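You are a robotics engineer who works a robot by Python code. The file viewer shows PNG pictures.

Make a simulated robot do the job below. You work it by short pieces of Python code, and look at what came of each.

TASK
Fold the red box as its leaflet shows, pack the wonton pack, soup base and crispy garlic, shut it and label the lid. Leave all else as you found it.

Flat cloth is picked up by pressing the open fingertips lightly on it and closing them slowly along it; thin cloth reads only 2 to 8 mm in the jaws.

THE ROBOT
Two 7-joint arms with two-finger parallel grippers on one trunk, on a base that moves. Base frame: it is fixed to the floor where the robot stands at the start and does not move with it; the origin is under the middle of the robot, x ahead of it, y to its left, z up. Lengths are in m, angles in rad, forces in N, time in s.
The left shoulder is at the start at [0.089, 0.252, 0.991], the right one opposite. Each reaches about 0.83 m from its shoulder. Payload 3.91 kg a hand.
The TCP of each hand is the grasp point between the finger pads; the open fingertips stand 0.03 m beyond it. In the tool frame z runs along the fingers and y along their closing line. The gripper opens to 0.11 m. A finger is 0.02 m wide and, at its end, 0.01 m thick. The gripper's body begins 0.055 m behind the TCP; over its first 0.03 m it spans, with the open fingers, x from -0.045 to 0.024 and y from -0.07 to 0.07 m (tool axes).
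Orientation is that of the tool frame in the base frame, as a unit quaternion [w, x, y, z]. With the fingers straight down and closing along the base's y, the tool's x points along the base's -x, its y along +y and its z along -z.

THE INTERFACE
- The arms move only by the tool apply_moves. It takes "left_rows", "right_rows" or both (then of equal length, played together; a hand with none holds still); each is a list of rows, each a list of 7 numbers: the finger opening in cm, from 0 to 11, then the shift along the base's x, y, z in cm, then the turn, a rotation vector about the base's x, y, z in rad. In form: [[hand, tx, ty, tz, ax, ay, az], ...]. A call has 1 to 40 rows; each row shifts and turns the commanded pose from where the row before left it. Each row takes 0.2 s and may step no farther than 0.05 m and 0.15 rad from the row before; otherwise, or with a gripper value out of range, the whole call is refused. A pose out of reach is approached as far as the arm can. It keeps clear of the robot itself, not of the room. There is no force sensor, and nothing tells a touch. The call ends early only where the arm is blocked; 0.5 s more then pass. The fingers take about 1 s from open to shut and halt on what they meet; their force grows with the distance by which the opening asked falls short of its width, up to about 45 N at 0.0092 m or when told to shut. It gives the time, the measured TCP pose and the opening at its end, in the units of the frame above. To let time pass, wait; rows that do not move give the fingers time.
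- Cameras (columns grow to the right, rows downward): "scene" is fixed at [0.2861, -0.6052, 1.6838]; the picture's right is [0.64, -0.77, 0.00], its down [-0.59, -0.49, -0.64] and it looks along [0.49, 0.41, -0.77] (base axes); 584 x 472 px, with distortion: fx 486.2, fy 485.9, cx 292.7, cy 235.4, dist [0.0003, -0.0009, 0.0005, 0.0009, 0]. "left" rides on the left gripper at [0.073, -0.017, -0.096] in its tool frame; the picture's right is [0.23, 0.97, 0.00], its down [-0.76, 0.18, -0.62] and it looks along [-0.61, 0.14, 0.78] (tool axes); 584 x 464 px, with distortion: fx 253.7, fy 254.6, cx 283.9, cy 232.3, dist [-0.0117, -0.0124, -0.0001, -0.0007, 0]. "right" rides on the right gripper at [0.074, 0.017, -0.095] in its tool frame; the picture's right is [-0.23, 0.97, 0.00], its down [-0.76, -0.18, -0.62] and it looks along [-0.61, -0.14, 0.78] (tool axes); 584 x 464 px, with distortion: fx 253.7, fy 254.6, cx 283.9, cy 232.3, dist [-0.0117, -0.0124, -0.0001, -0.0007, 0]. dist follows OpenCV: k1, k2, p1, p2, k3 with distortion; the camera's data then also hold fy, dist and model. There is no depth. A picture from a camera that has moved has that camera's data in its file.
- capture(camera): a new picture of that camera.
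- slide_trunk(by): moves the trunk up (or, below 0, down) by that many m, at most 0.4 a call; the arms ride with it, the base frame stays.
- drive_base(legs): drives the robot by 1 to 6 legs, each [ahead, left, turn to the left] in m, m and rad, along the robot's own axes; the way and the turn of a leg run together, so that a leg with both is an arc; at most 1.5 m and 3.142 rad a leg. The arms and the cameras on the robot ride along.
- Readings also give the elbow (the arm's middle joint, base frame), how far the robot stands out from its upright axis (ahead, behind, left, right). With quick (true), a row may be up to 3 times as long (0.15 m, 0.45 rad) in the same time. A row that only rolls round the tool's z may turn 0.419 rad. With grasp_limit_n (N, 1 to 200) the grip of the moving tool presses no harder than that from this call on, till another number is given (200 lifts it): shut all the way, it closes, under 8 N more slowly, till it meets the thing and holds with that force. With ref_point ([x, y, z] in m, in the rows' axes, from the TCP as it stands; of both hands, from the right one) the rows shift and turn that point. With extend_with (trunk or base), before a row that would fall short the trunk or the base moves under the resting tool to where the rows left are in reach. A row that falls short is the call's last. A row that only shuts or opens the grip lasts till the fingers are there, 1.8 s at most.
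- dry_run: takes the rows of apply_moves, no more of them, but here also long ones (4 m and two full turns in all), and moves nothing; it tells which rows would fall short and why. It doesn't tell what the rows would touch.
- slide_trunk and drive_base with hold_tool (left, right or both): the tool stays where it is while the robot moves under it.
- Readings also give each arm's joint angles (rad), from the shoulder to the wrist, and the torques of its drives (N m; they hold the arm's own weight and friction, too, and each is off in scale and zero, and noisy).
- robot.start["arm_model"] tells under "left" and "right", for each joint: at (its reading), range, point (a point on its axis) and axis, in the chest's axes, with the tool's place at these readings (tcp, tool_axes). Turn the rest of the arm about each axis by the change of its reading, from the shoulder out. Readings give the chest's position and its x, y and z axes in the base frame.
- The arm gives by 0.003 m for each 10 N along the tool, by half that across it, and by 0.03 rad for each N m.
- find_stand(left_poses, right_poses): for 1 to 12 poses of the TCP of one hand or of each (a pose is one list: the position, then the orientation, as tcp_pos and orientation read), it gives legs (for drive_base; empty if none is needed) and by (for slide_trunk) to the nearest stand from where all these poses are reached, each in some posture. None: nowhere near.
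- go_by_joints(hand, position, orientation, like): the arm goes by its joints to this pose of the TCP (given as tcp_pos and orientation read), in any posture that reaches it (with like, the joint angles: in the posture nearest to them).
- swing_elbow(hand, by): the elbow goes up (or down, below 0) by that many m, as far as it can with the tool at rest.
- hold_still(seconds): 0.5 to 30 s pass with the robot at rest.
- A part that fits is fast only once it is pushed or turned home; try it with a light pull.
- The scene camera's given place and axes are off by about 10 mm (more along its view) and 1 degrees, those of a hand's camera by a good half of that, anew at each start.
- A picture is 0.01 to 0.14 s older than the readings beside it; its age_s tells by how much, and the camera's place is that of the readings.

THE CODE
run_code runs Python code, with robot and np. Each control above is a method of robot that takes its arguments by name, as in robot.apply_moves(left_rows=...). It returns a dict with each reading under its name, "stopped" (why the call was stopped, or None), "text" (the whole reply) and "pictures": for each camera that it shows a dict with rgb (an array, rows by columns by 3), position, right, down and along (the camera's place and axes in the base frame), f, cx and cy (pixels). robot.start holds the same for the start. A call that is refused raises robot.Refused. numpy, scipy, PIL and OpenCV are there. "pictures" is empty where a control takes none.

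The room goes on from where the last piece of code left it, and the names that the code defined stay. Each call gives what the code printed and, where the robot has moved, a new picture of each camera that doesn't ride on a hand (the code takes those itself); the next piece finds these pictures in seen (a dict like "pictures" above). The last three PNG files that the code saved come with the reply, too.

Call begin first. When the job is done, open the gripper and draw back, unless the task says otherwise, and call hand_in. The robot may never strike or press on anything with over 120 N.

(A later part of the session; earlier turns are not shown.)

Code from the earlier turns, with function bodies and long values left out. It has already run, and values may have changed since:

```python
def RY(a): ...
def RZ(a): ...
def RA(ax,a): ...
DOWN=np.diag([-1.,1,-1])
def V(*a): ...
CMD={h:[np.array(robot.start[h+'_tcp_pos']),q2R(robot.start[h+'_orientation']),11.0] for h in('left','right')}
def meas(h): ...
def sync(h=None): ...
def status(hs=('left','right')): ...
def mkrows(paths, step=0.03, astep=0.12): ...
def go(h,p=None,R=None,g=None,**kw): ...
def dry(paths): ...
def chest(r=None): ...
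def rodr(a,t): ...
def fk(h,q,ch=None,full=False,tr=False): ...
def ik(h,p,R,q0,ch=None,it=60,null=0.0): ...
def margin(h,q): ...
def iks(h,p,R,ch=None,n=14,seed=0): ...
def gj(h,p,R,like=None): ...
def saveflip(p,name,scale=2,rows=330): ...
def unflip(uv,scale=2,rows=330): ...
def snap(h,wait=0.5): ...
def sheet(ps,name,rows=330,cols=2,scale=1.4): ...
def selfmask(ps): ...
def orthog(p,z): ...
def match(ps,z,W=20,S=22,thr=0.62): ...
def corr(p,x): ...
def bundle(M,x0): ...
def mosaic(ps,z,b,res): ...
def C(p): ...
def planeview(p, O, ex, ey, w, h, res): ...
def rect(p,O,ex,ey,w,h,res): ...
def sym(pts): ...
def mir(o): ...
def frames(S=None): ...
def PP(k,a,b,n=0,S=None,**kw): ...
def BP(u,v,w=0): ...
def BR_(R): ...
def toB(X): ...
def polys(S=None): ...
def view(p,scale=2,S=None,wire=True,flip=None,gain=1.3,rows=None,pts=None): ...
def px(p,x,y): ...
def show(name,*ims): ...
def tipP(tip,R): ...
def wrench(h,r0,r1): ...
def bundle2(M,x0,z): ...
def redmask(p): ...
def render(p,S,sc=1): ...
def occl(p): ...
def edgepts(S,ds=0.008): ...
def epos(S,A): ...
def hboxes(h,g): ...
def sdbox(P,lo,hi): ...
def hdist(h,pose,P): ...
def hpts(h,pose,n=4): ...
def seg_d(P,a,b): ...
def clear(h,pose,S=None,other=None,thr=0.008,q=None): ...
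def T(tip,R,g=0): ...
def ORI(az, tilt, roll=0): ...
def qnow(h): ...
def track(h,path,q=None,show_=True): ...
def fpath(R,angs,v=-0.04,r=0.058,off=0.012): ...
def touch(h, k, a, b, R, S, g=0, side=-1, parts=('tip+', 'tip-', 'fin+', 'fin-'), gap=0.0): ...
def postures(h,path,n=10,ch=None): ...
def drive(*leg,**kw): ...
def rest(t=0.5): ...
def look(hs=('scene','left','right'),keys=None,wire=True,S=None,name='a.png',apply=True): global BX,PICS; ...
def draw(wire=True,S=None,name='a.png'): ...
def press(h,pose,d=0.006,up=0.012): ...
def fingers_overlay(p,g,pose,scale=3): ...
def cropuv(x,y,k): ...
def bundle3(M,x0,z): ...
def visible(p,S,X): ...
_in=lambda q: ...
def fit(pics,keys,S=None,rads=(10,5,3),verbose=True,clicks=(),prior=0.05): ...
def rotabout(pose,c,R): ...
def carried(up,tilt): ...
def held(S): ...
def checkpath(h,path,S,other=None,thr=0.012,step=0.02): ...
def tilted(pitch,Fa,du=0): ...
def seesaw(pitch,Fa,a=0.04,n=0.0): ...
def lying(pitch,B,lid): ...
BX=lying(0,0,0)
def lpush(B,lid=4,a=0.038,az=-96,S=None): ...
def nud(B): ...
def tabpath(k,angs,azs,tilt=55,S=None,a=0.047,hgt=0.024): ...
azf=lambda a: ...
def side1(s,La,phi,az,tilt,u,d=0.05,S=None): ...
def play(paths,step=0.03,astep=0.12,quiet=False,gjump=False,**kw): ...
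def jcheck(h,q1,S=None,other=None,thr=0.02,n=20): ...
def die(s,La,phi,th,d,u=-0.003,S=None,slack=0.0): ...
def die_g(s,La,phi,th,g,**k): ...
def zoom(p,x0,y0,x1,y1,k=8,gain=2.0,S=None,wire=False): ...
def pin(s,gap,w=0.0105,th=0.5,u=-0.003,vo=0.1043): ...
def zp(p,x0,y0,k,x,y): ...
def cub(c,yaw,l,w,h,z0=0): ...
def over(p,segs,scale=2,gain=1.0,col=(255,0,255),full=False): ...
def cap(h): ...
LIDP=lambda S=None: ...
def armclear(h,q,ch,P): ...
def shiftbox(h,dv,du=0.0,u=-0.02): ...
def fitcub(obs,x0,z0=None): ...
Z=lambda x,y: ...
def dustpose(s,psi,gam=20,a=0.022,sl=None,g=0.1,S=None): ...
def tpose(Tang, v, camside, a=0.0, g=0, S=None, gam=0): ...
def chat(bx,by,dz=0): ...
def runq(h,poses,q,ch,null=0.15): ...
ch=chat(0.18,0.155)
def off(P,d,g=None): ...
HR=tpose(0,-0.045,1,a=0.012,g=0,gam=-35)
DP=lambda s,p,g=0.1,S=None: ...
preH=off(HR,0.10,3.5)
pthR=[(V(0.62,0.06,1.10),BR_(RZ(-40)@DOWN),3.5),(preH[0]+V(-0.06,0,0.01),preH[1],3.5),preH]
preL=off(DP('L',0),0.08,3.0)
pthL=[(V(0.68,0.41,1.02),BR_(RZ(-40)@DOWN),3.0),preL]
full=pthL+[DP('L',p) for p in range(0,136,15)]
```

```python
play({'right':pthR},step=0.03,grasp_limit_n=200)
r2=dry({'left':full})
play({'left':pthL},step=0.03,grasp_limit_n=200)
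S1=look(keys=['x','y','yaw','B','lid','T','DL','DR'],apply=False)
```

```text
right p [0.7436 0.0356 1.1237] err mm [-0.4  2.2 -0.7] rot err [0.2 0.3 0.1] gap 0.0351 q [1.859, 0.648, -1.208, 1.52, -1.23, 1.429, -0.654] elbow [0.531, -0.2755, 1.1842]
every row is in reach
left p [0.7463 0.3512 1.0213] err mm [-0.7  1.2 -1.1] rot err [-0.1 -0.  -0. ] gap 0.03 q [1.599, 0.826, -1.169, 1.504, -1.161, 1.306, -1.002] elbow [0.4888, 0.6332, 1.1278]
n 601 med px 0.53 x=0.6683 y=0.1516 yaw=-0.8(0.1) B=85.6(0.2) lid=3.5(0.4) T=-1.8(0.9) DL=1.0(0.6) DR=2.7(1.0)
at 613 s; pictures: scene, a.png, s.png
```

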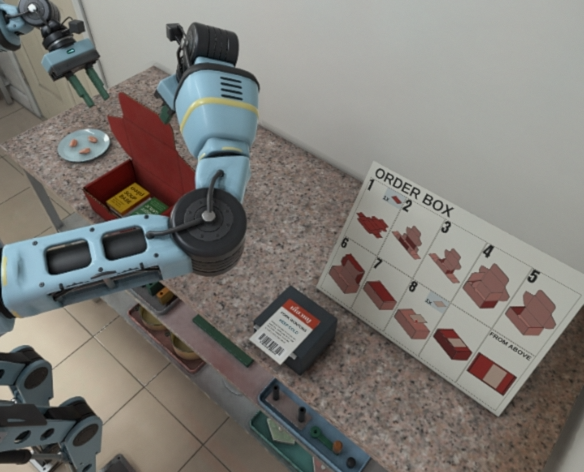

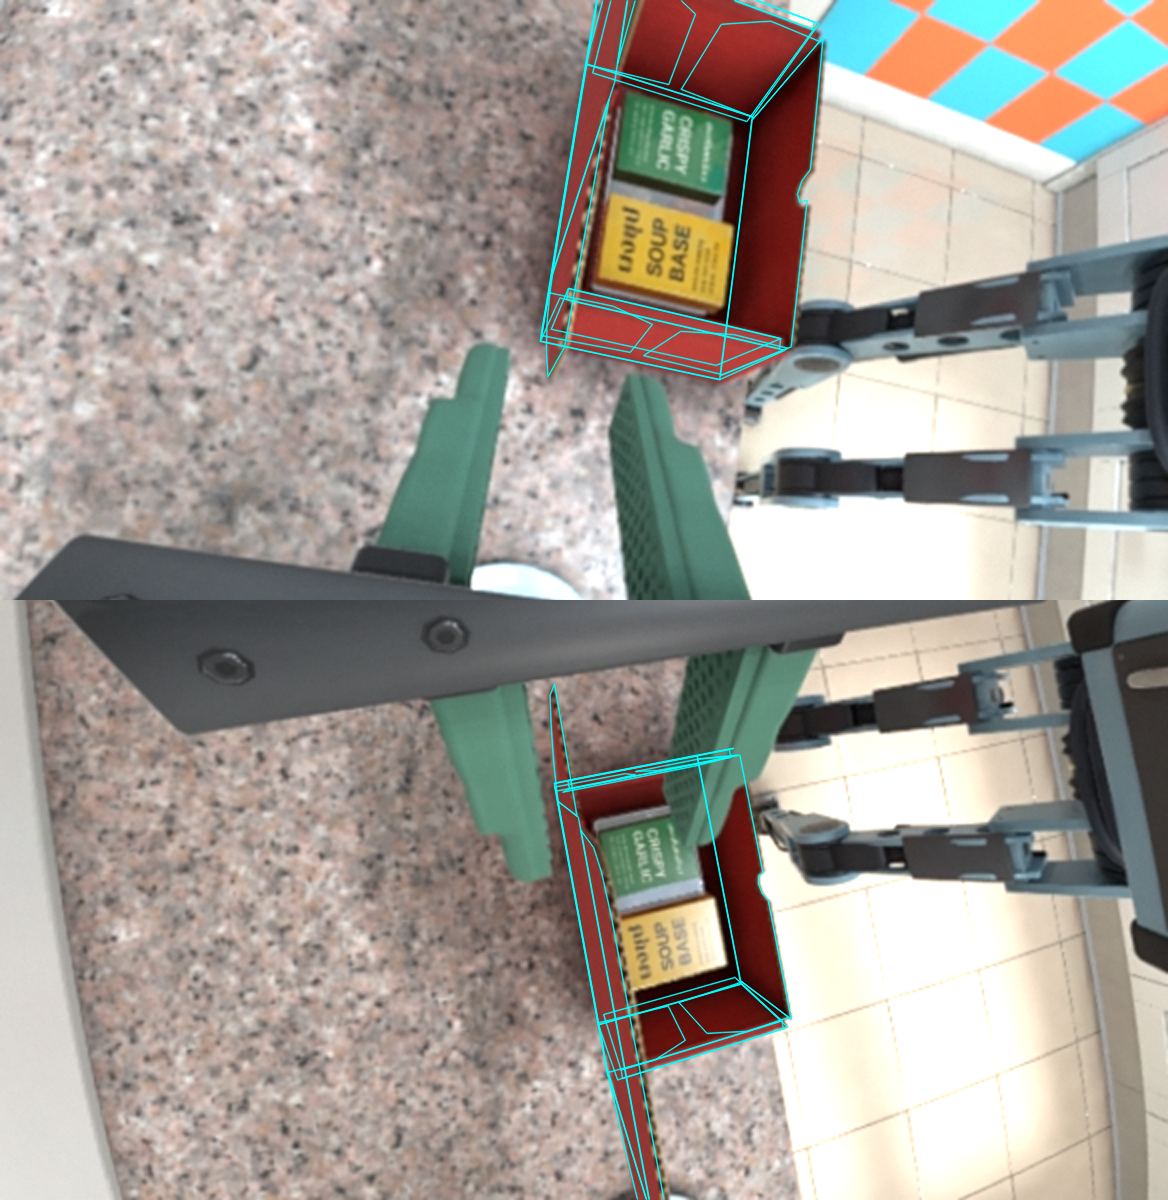

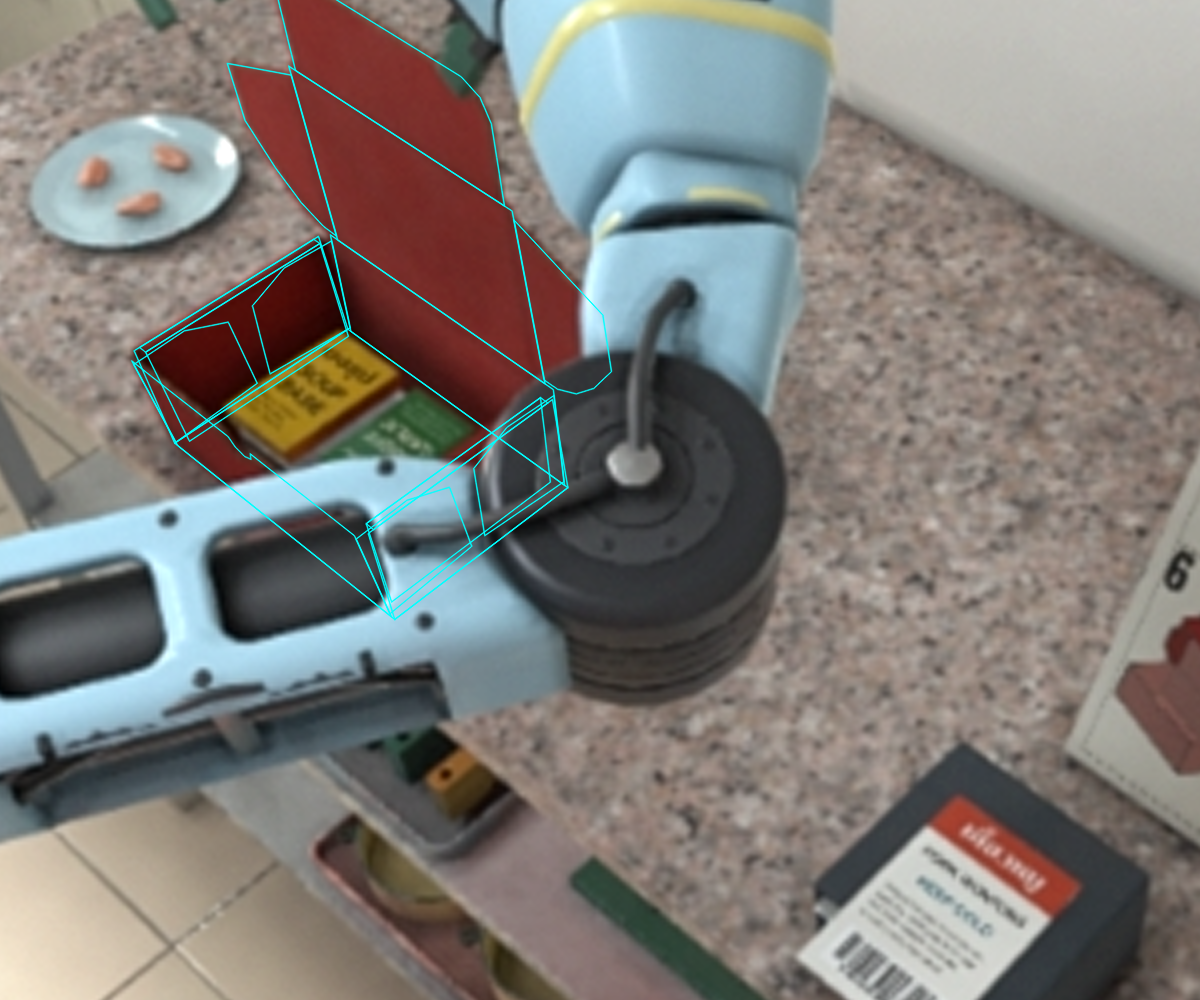

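```python
BX.update(x=0.6686,y=0.153,yaw=-0.95,B=86.3,lid=2.3,T=-1)
HR=tpose(0,-0.045,1,a=0.012,g=0,gam=-35)
play({'right':[(HR[0],HR[1],3.5)],'left':[DP('L',0,3.0)]},step=0.02)
play({'right':[(None,None,0.6)],'left':[(None,None,0.7)]},gjump=True,quiet=True); rest(0.5)
play({'right':[(None,None,0)]},gjump=True,quiet=True); rest(0.5)
play({'left':[(None,None,0.1)]},gjump=True,quiet=True); rest(0.5); status()
play({'left':[DP('L',p) for p in range(6,49,6)]},step=0.015,astep=0.11)
S1=look(keys=['x','y','yaw','lid','DL'],S=dict(BX,DL=48),apply=False)
```

```text
right p [0.7407 0.0912 1.0425] err mm [-1.5  1.6  0. ] rot err [ 0.2  0.1 -0.1] gap 0.0351 q [1.749, 0.562, -1.299, 1.553, -1.358, 1.248, -0.62] elbow [0.5449, -0.2497, 1.149]
left p [0.7438 0.2944 0.9628] err mm [ 0.2  0.2 -1.1] rot err [-0.1 -0.3 -0. ] gap 0.03 q [1.515, 0.73, -1.222, 1.522, -1.267, 1.157, -0.962] elbow [0.5014, 0.6091, 1.0974]
left p [0.7422 0.2943 0.9634] err mm [-1.4  0.1 -0.5] rot err [-0.2 -0.  -0. ] gap 0.002 q [1.515, 0.73, -1.222, 1.522, -1.264, 1.159, -0.96] elbow [0.5004, 0.6109, 1.0972]
right p [0.7421 0.0923 1.0431] err mm [-0.1  2.7  0.6] rot err [ 0.3  0.2 -0.1] gap 0.0022 q [1.749, 0.56, -1.299, 1.55, -1.356, 1.25, -0.62] elbow [0.5436, -0.2466, 1.1509]
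left p [0.7049 0.2777 0.9656] err mm [-1.7 -0.8  0.8] rot err [-0.2 -0.7 -0.4] gap 0.002 q [1.47, 0.86, -1.312, 2.089, -2.215, 0.958, 0.532] elbow [0.4712, 0.6398, 1.0938]
n 302 med px 0.48 x=0.6725 y=0.1500 yaw=-0.6(0.2) lid=4.0(0.2) DL=47.2(1.0)
at 620 s; pictures: scene, a.png, s.png
```

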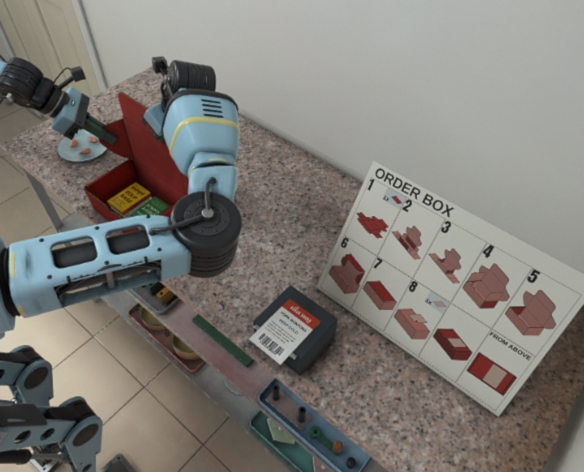

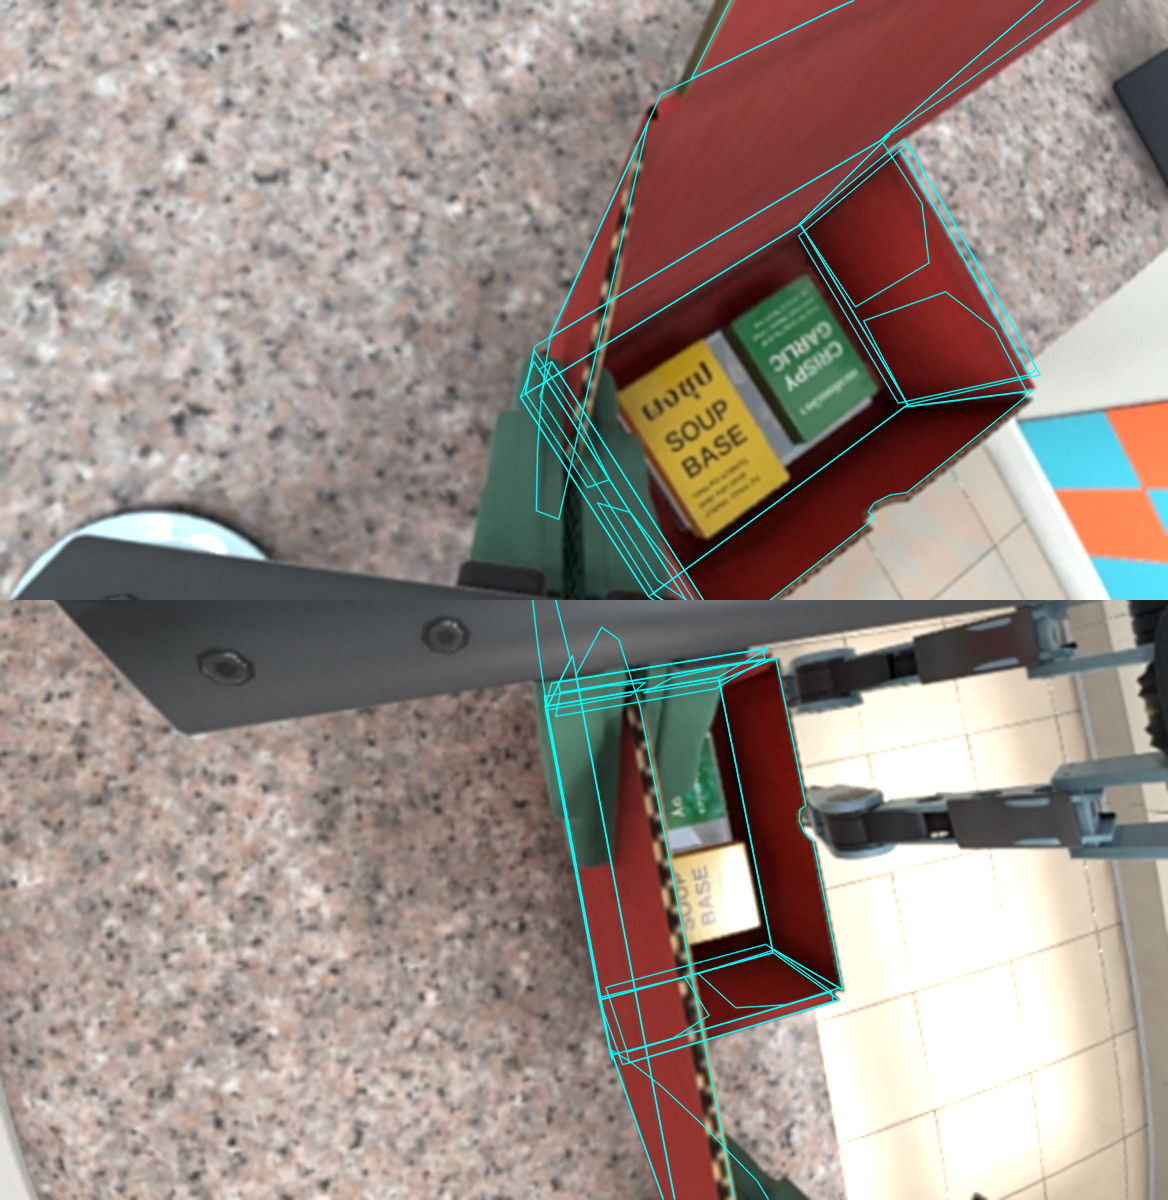

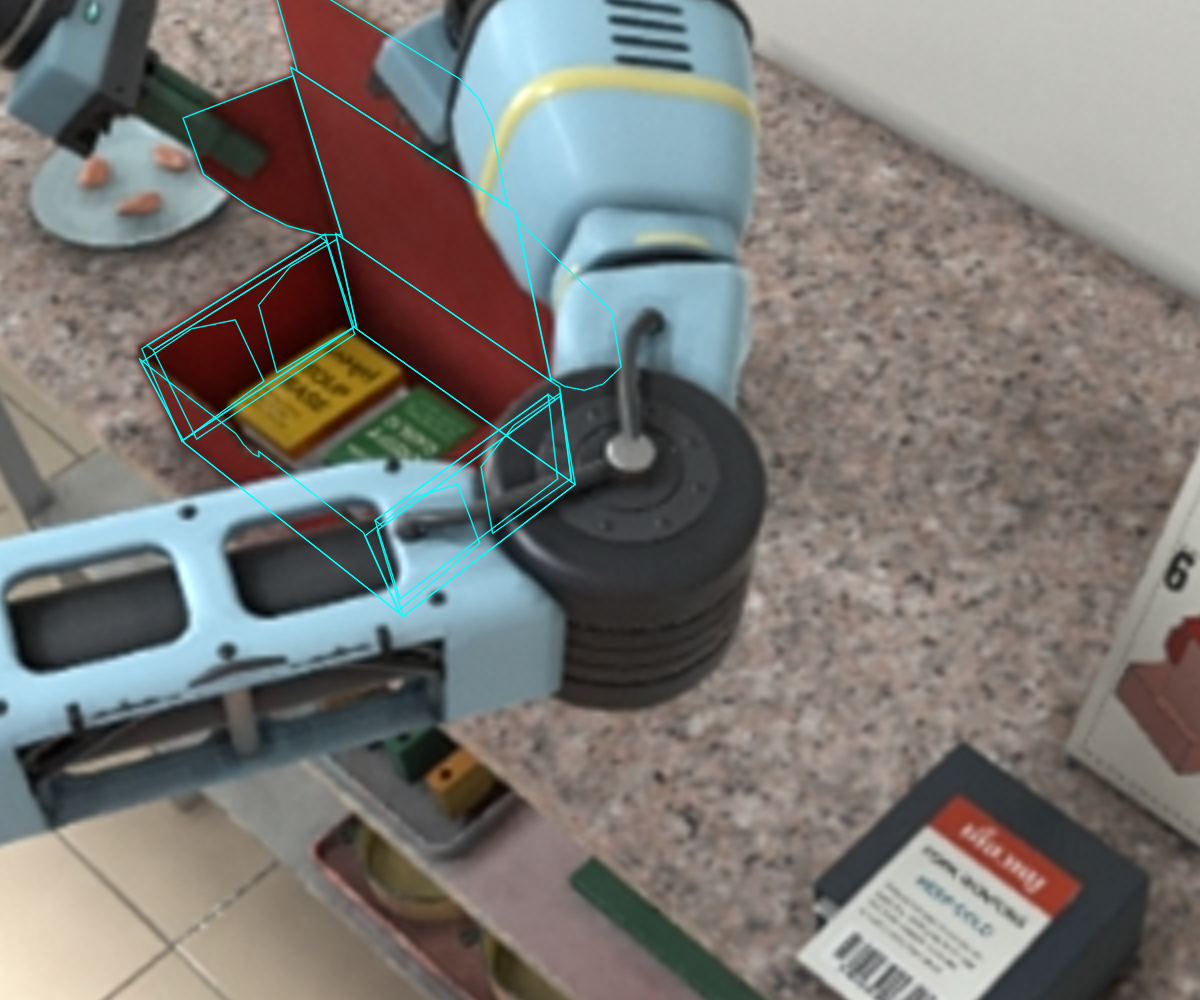

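```python
ok=play({'left':[DP('L',p) for p in list(range(54,127,6))+[129]]},step=0.015,astep=0.11)
S1=look(keys=['x','y','yaw','lid','DL'],S=dict(S1,DL=129),apply=False)
```

```text
left p [0.702  0.2111 0.9657] err mm [-1.9 -3.2  0.9] rot err [ 0.1 -0.3 -0.5] gap 0.002 q [1.709, 0.187, -1.597, 1.761, -2.403, 1.99, 2.108] elbow [0.5762, 0.4405, 1.1223]
n 274 med px 0.45 x=0.6731 y=0.1535 yaw=-0.8(0.1) lid=3.5(0.3) DL=131.2(1.1)
at 624 s; pictures: scene, a.png, s.png
```

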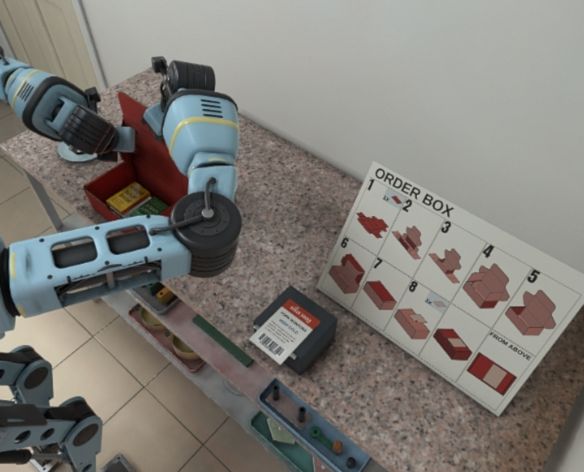

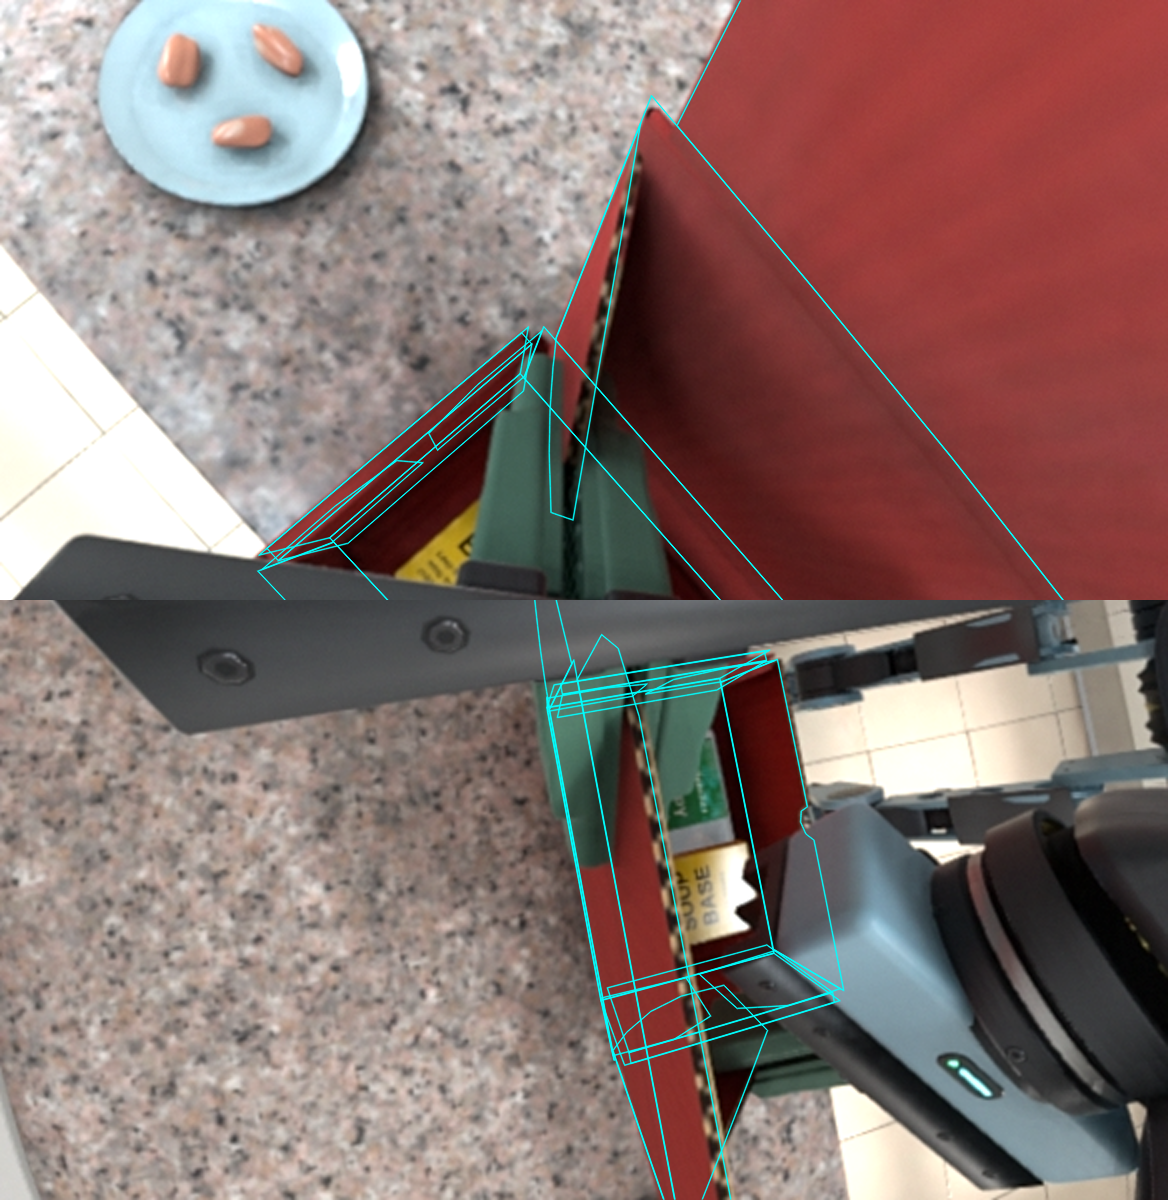

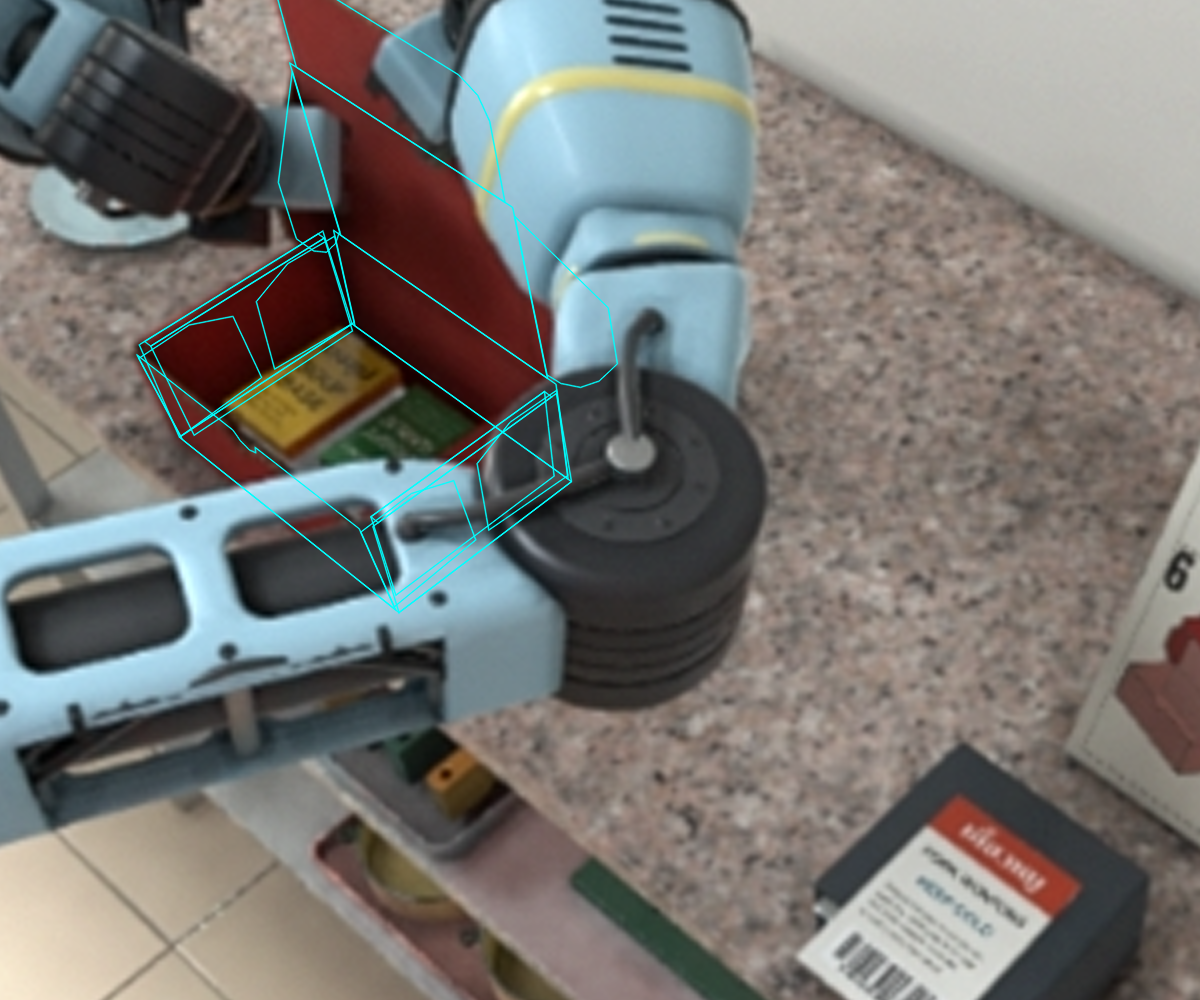

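```python
play({'left':[DP('L',p) for p in (123,117,111,105,100,95)]},step=0.015,astep=0.11,quiet=True)
play({'left':[(None,None,1.2)]},gjump=True,quiet=True); rest(0.5); play({'left':[(None,None,3.0)]},gjump=True,quiet=True)
play({'left':[off(DP('L',92),0.03,3.0)]})
S1=look(keys=['x','y','yaw','lid','DL'],S=dict(S1,DL=91),apply=False)
```

```text
left p [0.6724 0.2436 0.9871] err mm [-1.1  0.1 -0.4] rot err [0.2 0.  0.2] gap 0.0301 q [1.965, 0.497, -1.826, 2.197, -2.4, 1.52, 1.824] elbow [0.5594, 0.5386, 1.1964]
n 298 med px 0.57 x=0.6717 y=0.1500 yaw=-0.8(0.1) lid=3.8(0.2) DL=88.5(0.5)
at 628 s; pictures: scene, a.png, s.png
```

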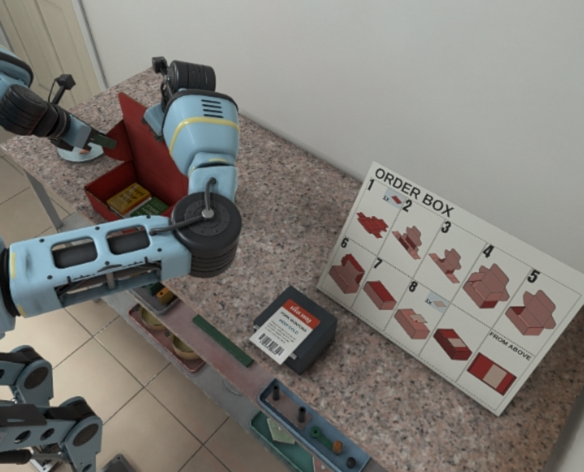

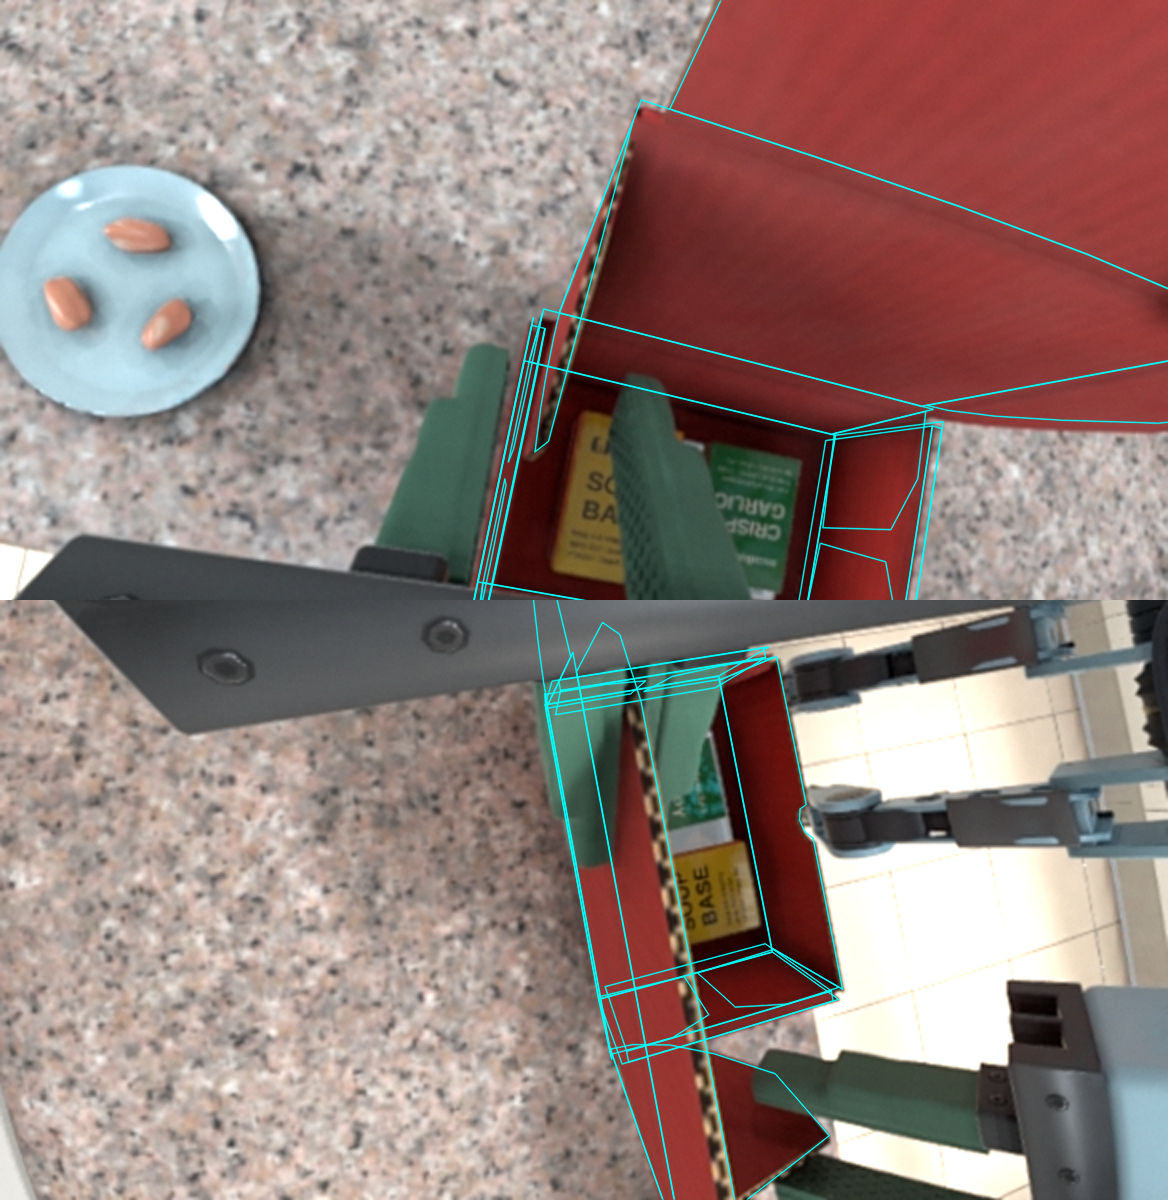

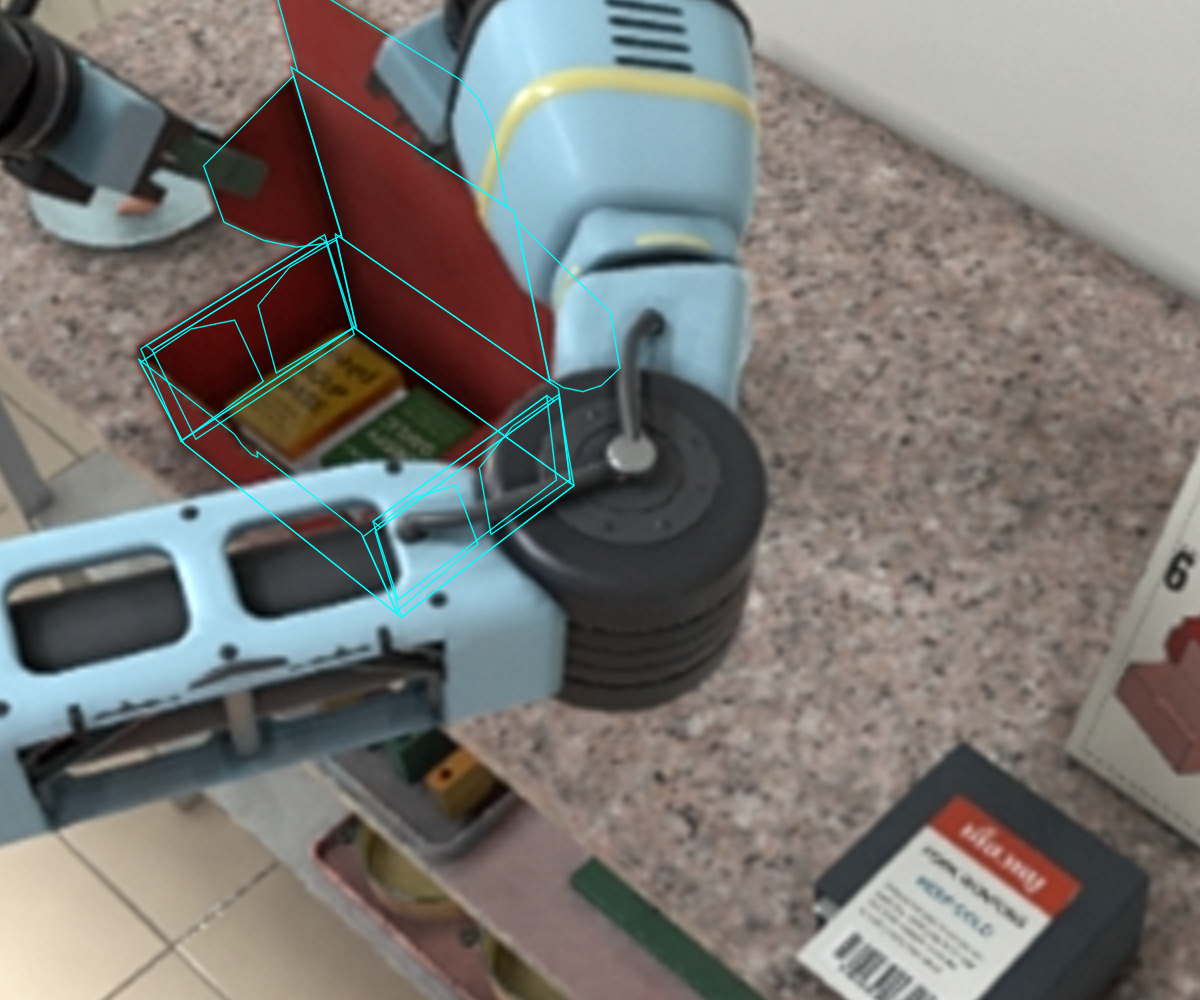

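```python
BX.update(x=0.672,y=0.1515,yaw=-0.8,lid=3.6,DL=88.3)
play({'left':[off(DP('L',91),0.09,3.0)]},quiet=True)
play({'right':[(None,None,3.5)]},gjump=True,quiet=True); rest(0.5)
play({'right':[off(HR,0.10,3.5)]},quiet=True)
preR=off(DP('R',0),0.08,3.0)
pthR=[(V(0.745,-0.03,1.10),preR[1],3.0),preR]
checkpath('right',pthR,BX,CMD['left'],thr=0.025); play({'right':pthR})
HL=tpose(0,0.045,-1,a=0.012,g=0,gam=-35); preH=off(HL,0.10,3.5)
pthL=[(V(0.64,0.27,1.10),BR_(RZ(-45)@RY(-35)@RZ(180)@DOWN),3.5),preH]
checkpath('left',pthL,BX,CMD['right'],thr=0.03); track('left',pthL+[HL]); r1=dry({'left':pthL+[HL]})
if 'every row' in r1['text']:
    play({'left':pthL}); r2=dry({'right':[DP('R',p) for p in range(0,136,15)]})
    S1=look(keys=['x','y','yaw','B','lid','T','DL','DR'],apply=False)
```

```text
right 8 steps; nearest: {}
right p [ 0.7382 -0.0458  1.0213] err mm [-1.9  0.7 -1.1] rot err [ 0.4  0.2 -0.1] gap 0.0304 q [1.583, 0.874, -1.164, 1.574, -1.176, 1.251, -0.974] elbow [0.4733, -0.3345, 1.1273]
left 12 steps; nearest: {}
left track: min margin 0.13 err 0.0001 [ 1.85  0.56 -1.44  1.54 -1.28  1.16 -0.67]
every row is in reach
left p [0.7445 0.2698 1.1255] err mm [-0.2 -0.3  1.1] rot err [-0.3 -0.2 -0.2] gap 0.0351 q [2.061, 0.674, -1.51, 1.532, -1.063, 1.253, -0.752] elbow [0.5274, 0.5921, 1.2337]
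every row is in reach
n 651 med px 0.40 x=0.6713 y=0.1543 yaw=-1.0(0.1) B=87.9(0.2) lid=0.3(0.4) T=1.1(0.7) DL=92.5(1.8) DR=0.8(0.4)
at 637 s; pictures: scene, a.png, s.png
```

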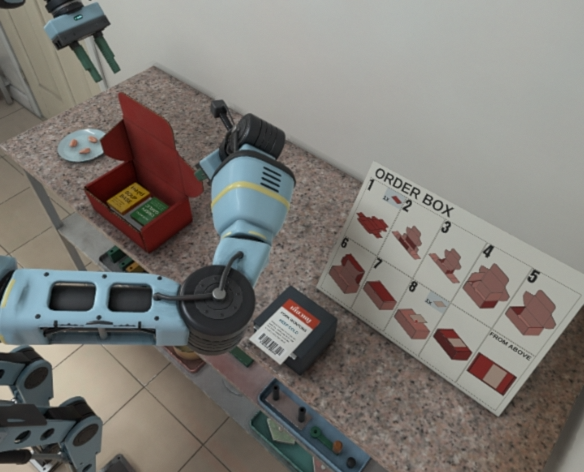

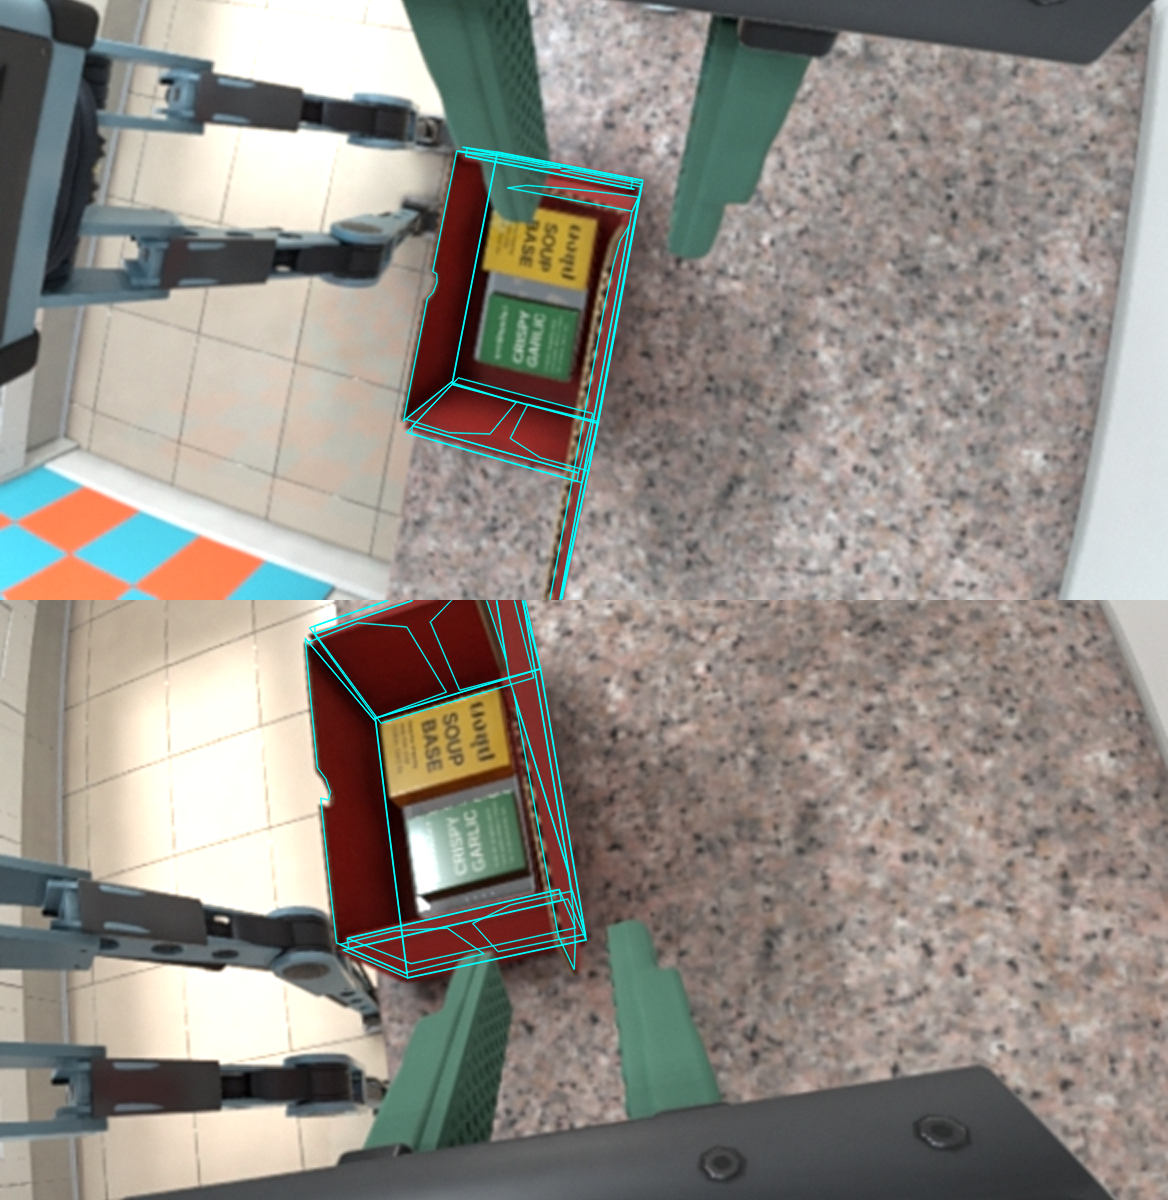

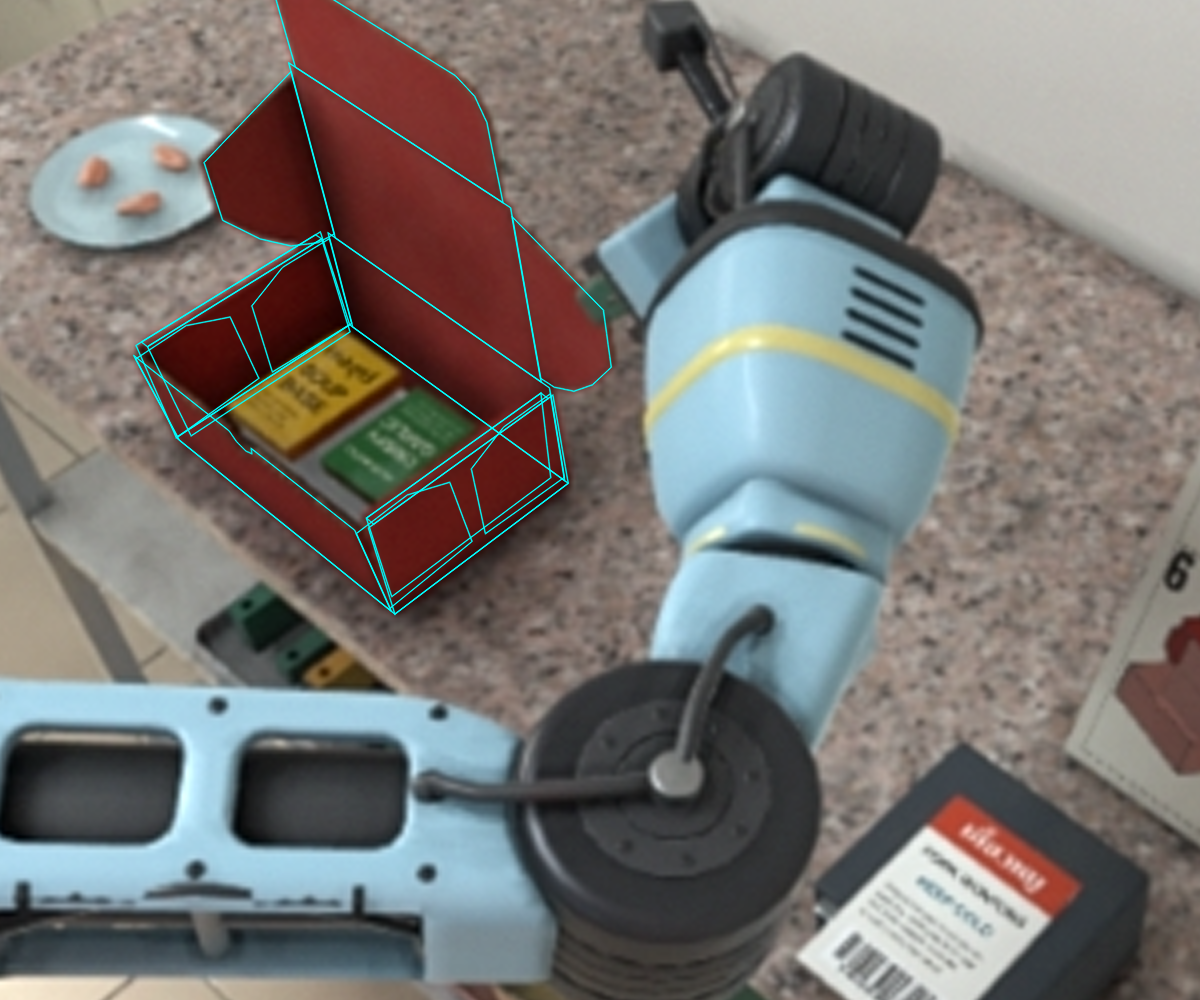

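```python
BX.update(x=0.6713,y=0.1535,yaw=-0.95,B=87.5,lid=1.0,T=0.5,DL=89.5)
HL=tpose(0,0.045,-1,a=0.012,g=0,gam=-35)
play({'left':[(HL[0],HL[1],3.5)],'right':[DP('R',0,3.0)]},step=0.02)
play({'left':[(None,None,0.6)],'right':[(None,None,0.7)]},gjump=True,quiet=True); rest(0.5)
play({'left':[(None,None,0)]},gjump=True,quiet=True); rest(0.5)
play({'right':[(None,None,0.1)]},gjump=True,quiet=True); rest(0.5); status()
ok=play({'right':[DP('R',p) for p in list(range(6,127,6))+[131]]},step=0.015,astep=0.11)
S1=look(keys=['x','y','yaw','lid','DR'],S=dict(BX,DR=131),apply=False)
```

```text
left p [0.7462 0.2149 1.0422] err mm [ 0.6  0.4 -0.3] rot err [-0.5 -0.3  0.2] gap 0.0351 q [1.929, 0.56, -1.562, 1.52, -1.166, 1.1, -0.712] elbow [0.5502, 0.5572, 1.1915]
right p [0.7408 0.0103 0.9649] err mm [0.7 0.4 1. ] rot err [ 0.1 -0.1  0.2] gap 0.0304 q [1.515, 0.752, -1.222, 1.546, -1.271, 1.143, -0.932] elbow [0.4973, -0.3014, 1.0982]
left p [0.7461 0.2149 1.0425] err mm [ 0.5  0.4 -0. ] rot err [-0.2  0.   0.1] gap 0.0022 q [1.93, 0.555, -1.562, 1.513, -1.162, 1.11, -0.712] elbow [0.5493, 0.5572, 1.1941]
right p [0.7406 0.0106 0.9646] err mm [0.5 0.7 0.7] rot err [ 0.1 -0.   0.2] gap 0.002 q [1.513, 0.75, -1.222, 1.546, -1.271, 1.145, -0.932] elbow [0.4938, -0.3023, 1.1001]
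right p [0.7037 0.0924 0.9664] err mm [-0.5  0.   1.5] rot err [ 0.  -0.5 -0.5] gap 0.002 q [1.747, 0.18, -1.637, 1.726, -2.334, 1.984, 2.19] elbow [0.5769, -0.1257, 1.1333]
n 234 med px 0.36 x=0.6703 y=0.1564 yaw=-2.3(0.1) lid=1.4(0.2) DR=136.2(1.2)
at 647 s; pictures: scene, a.png, s.png
```

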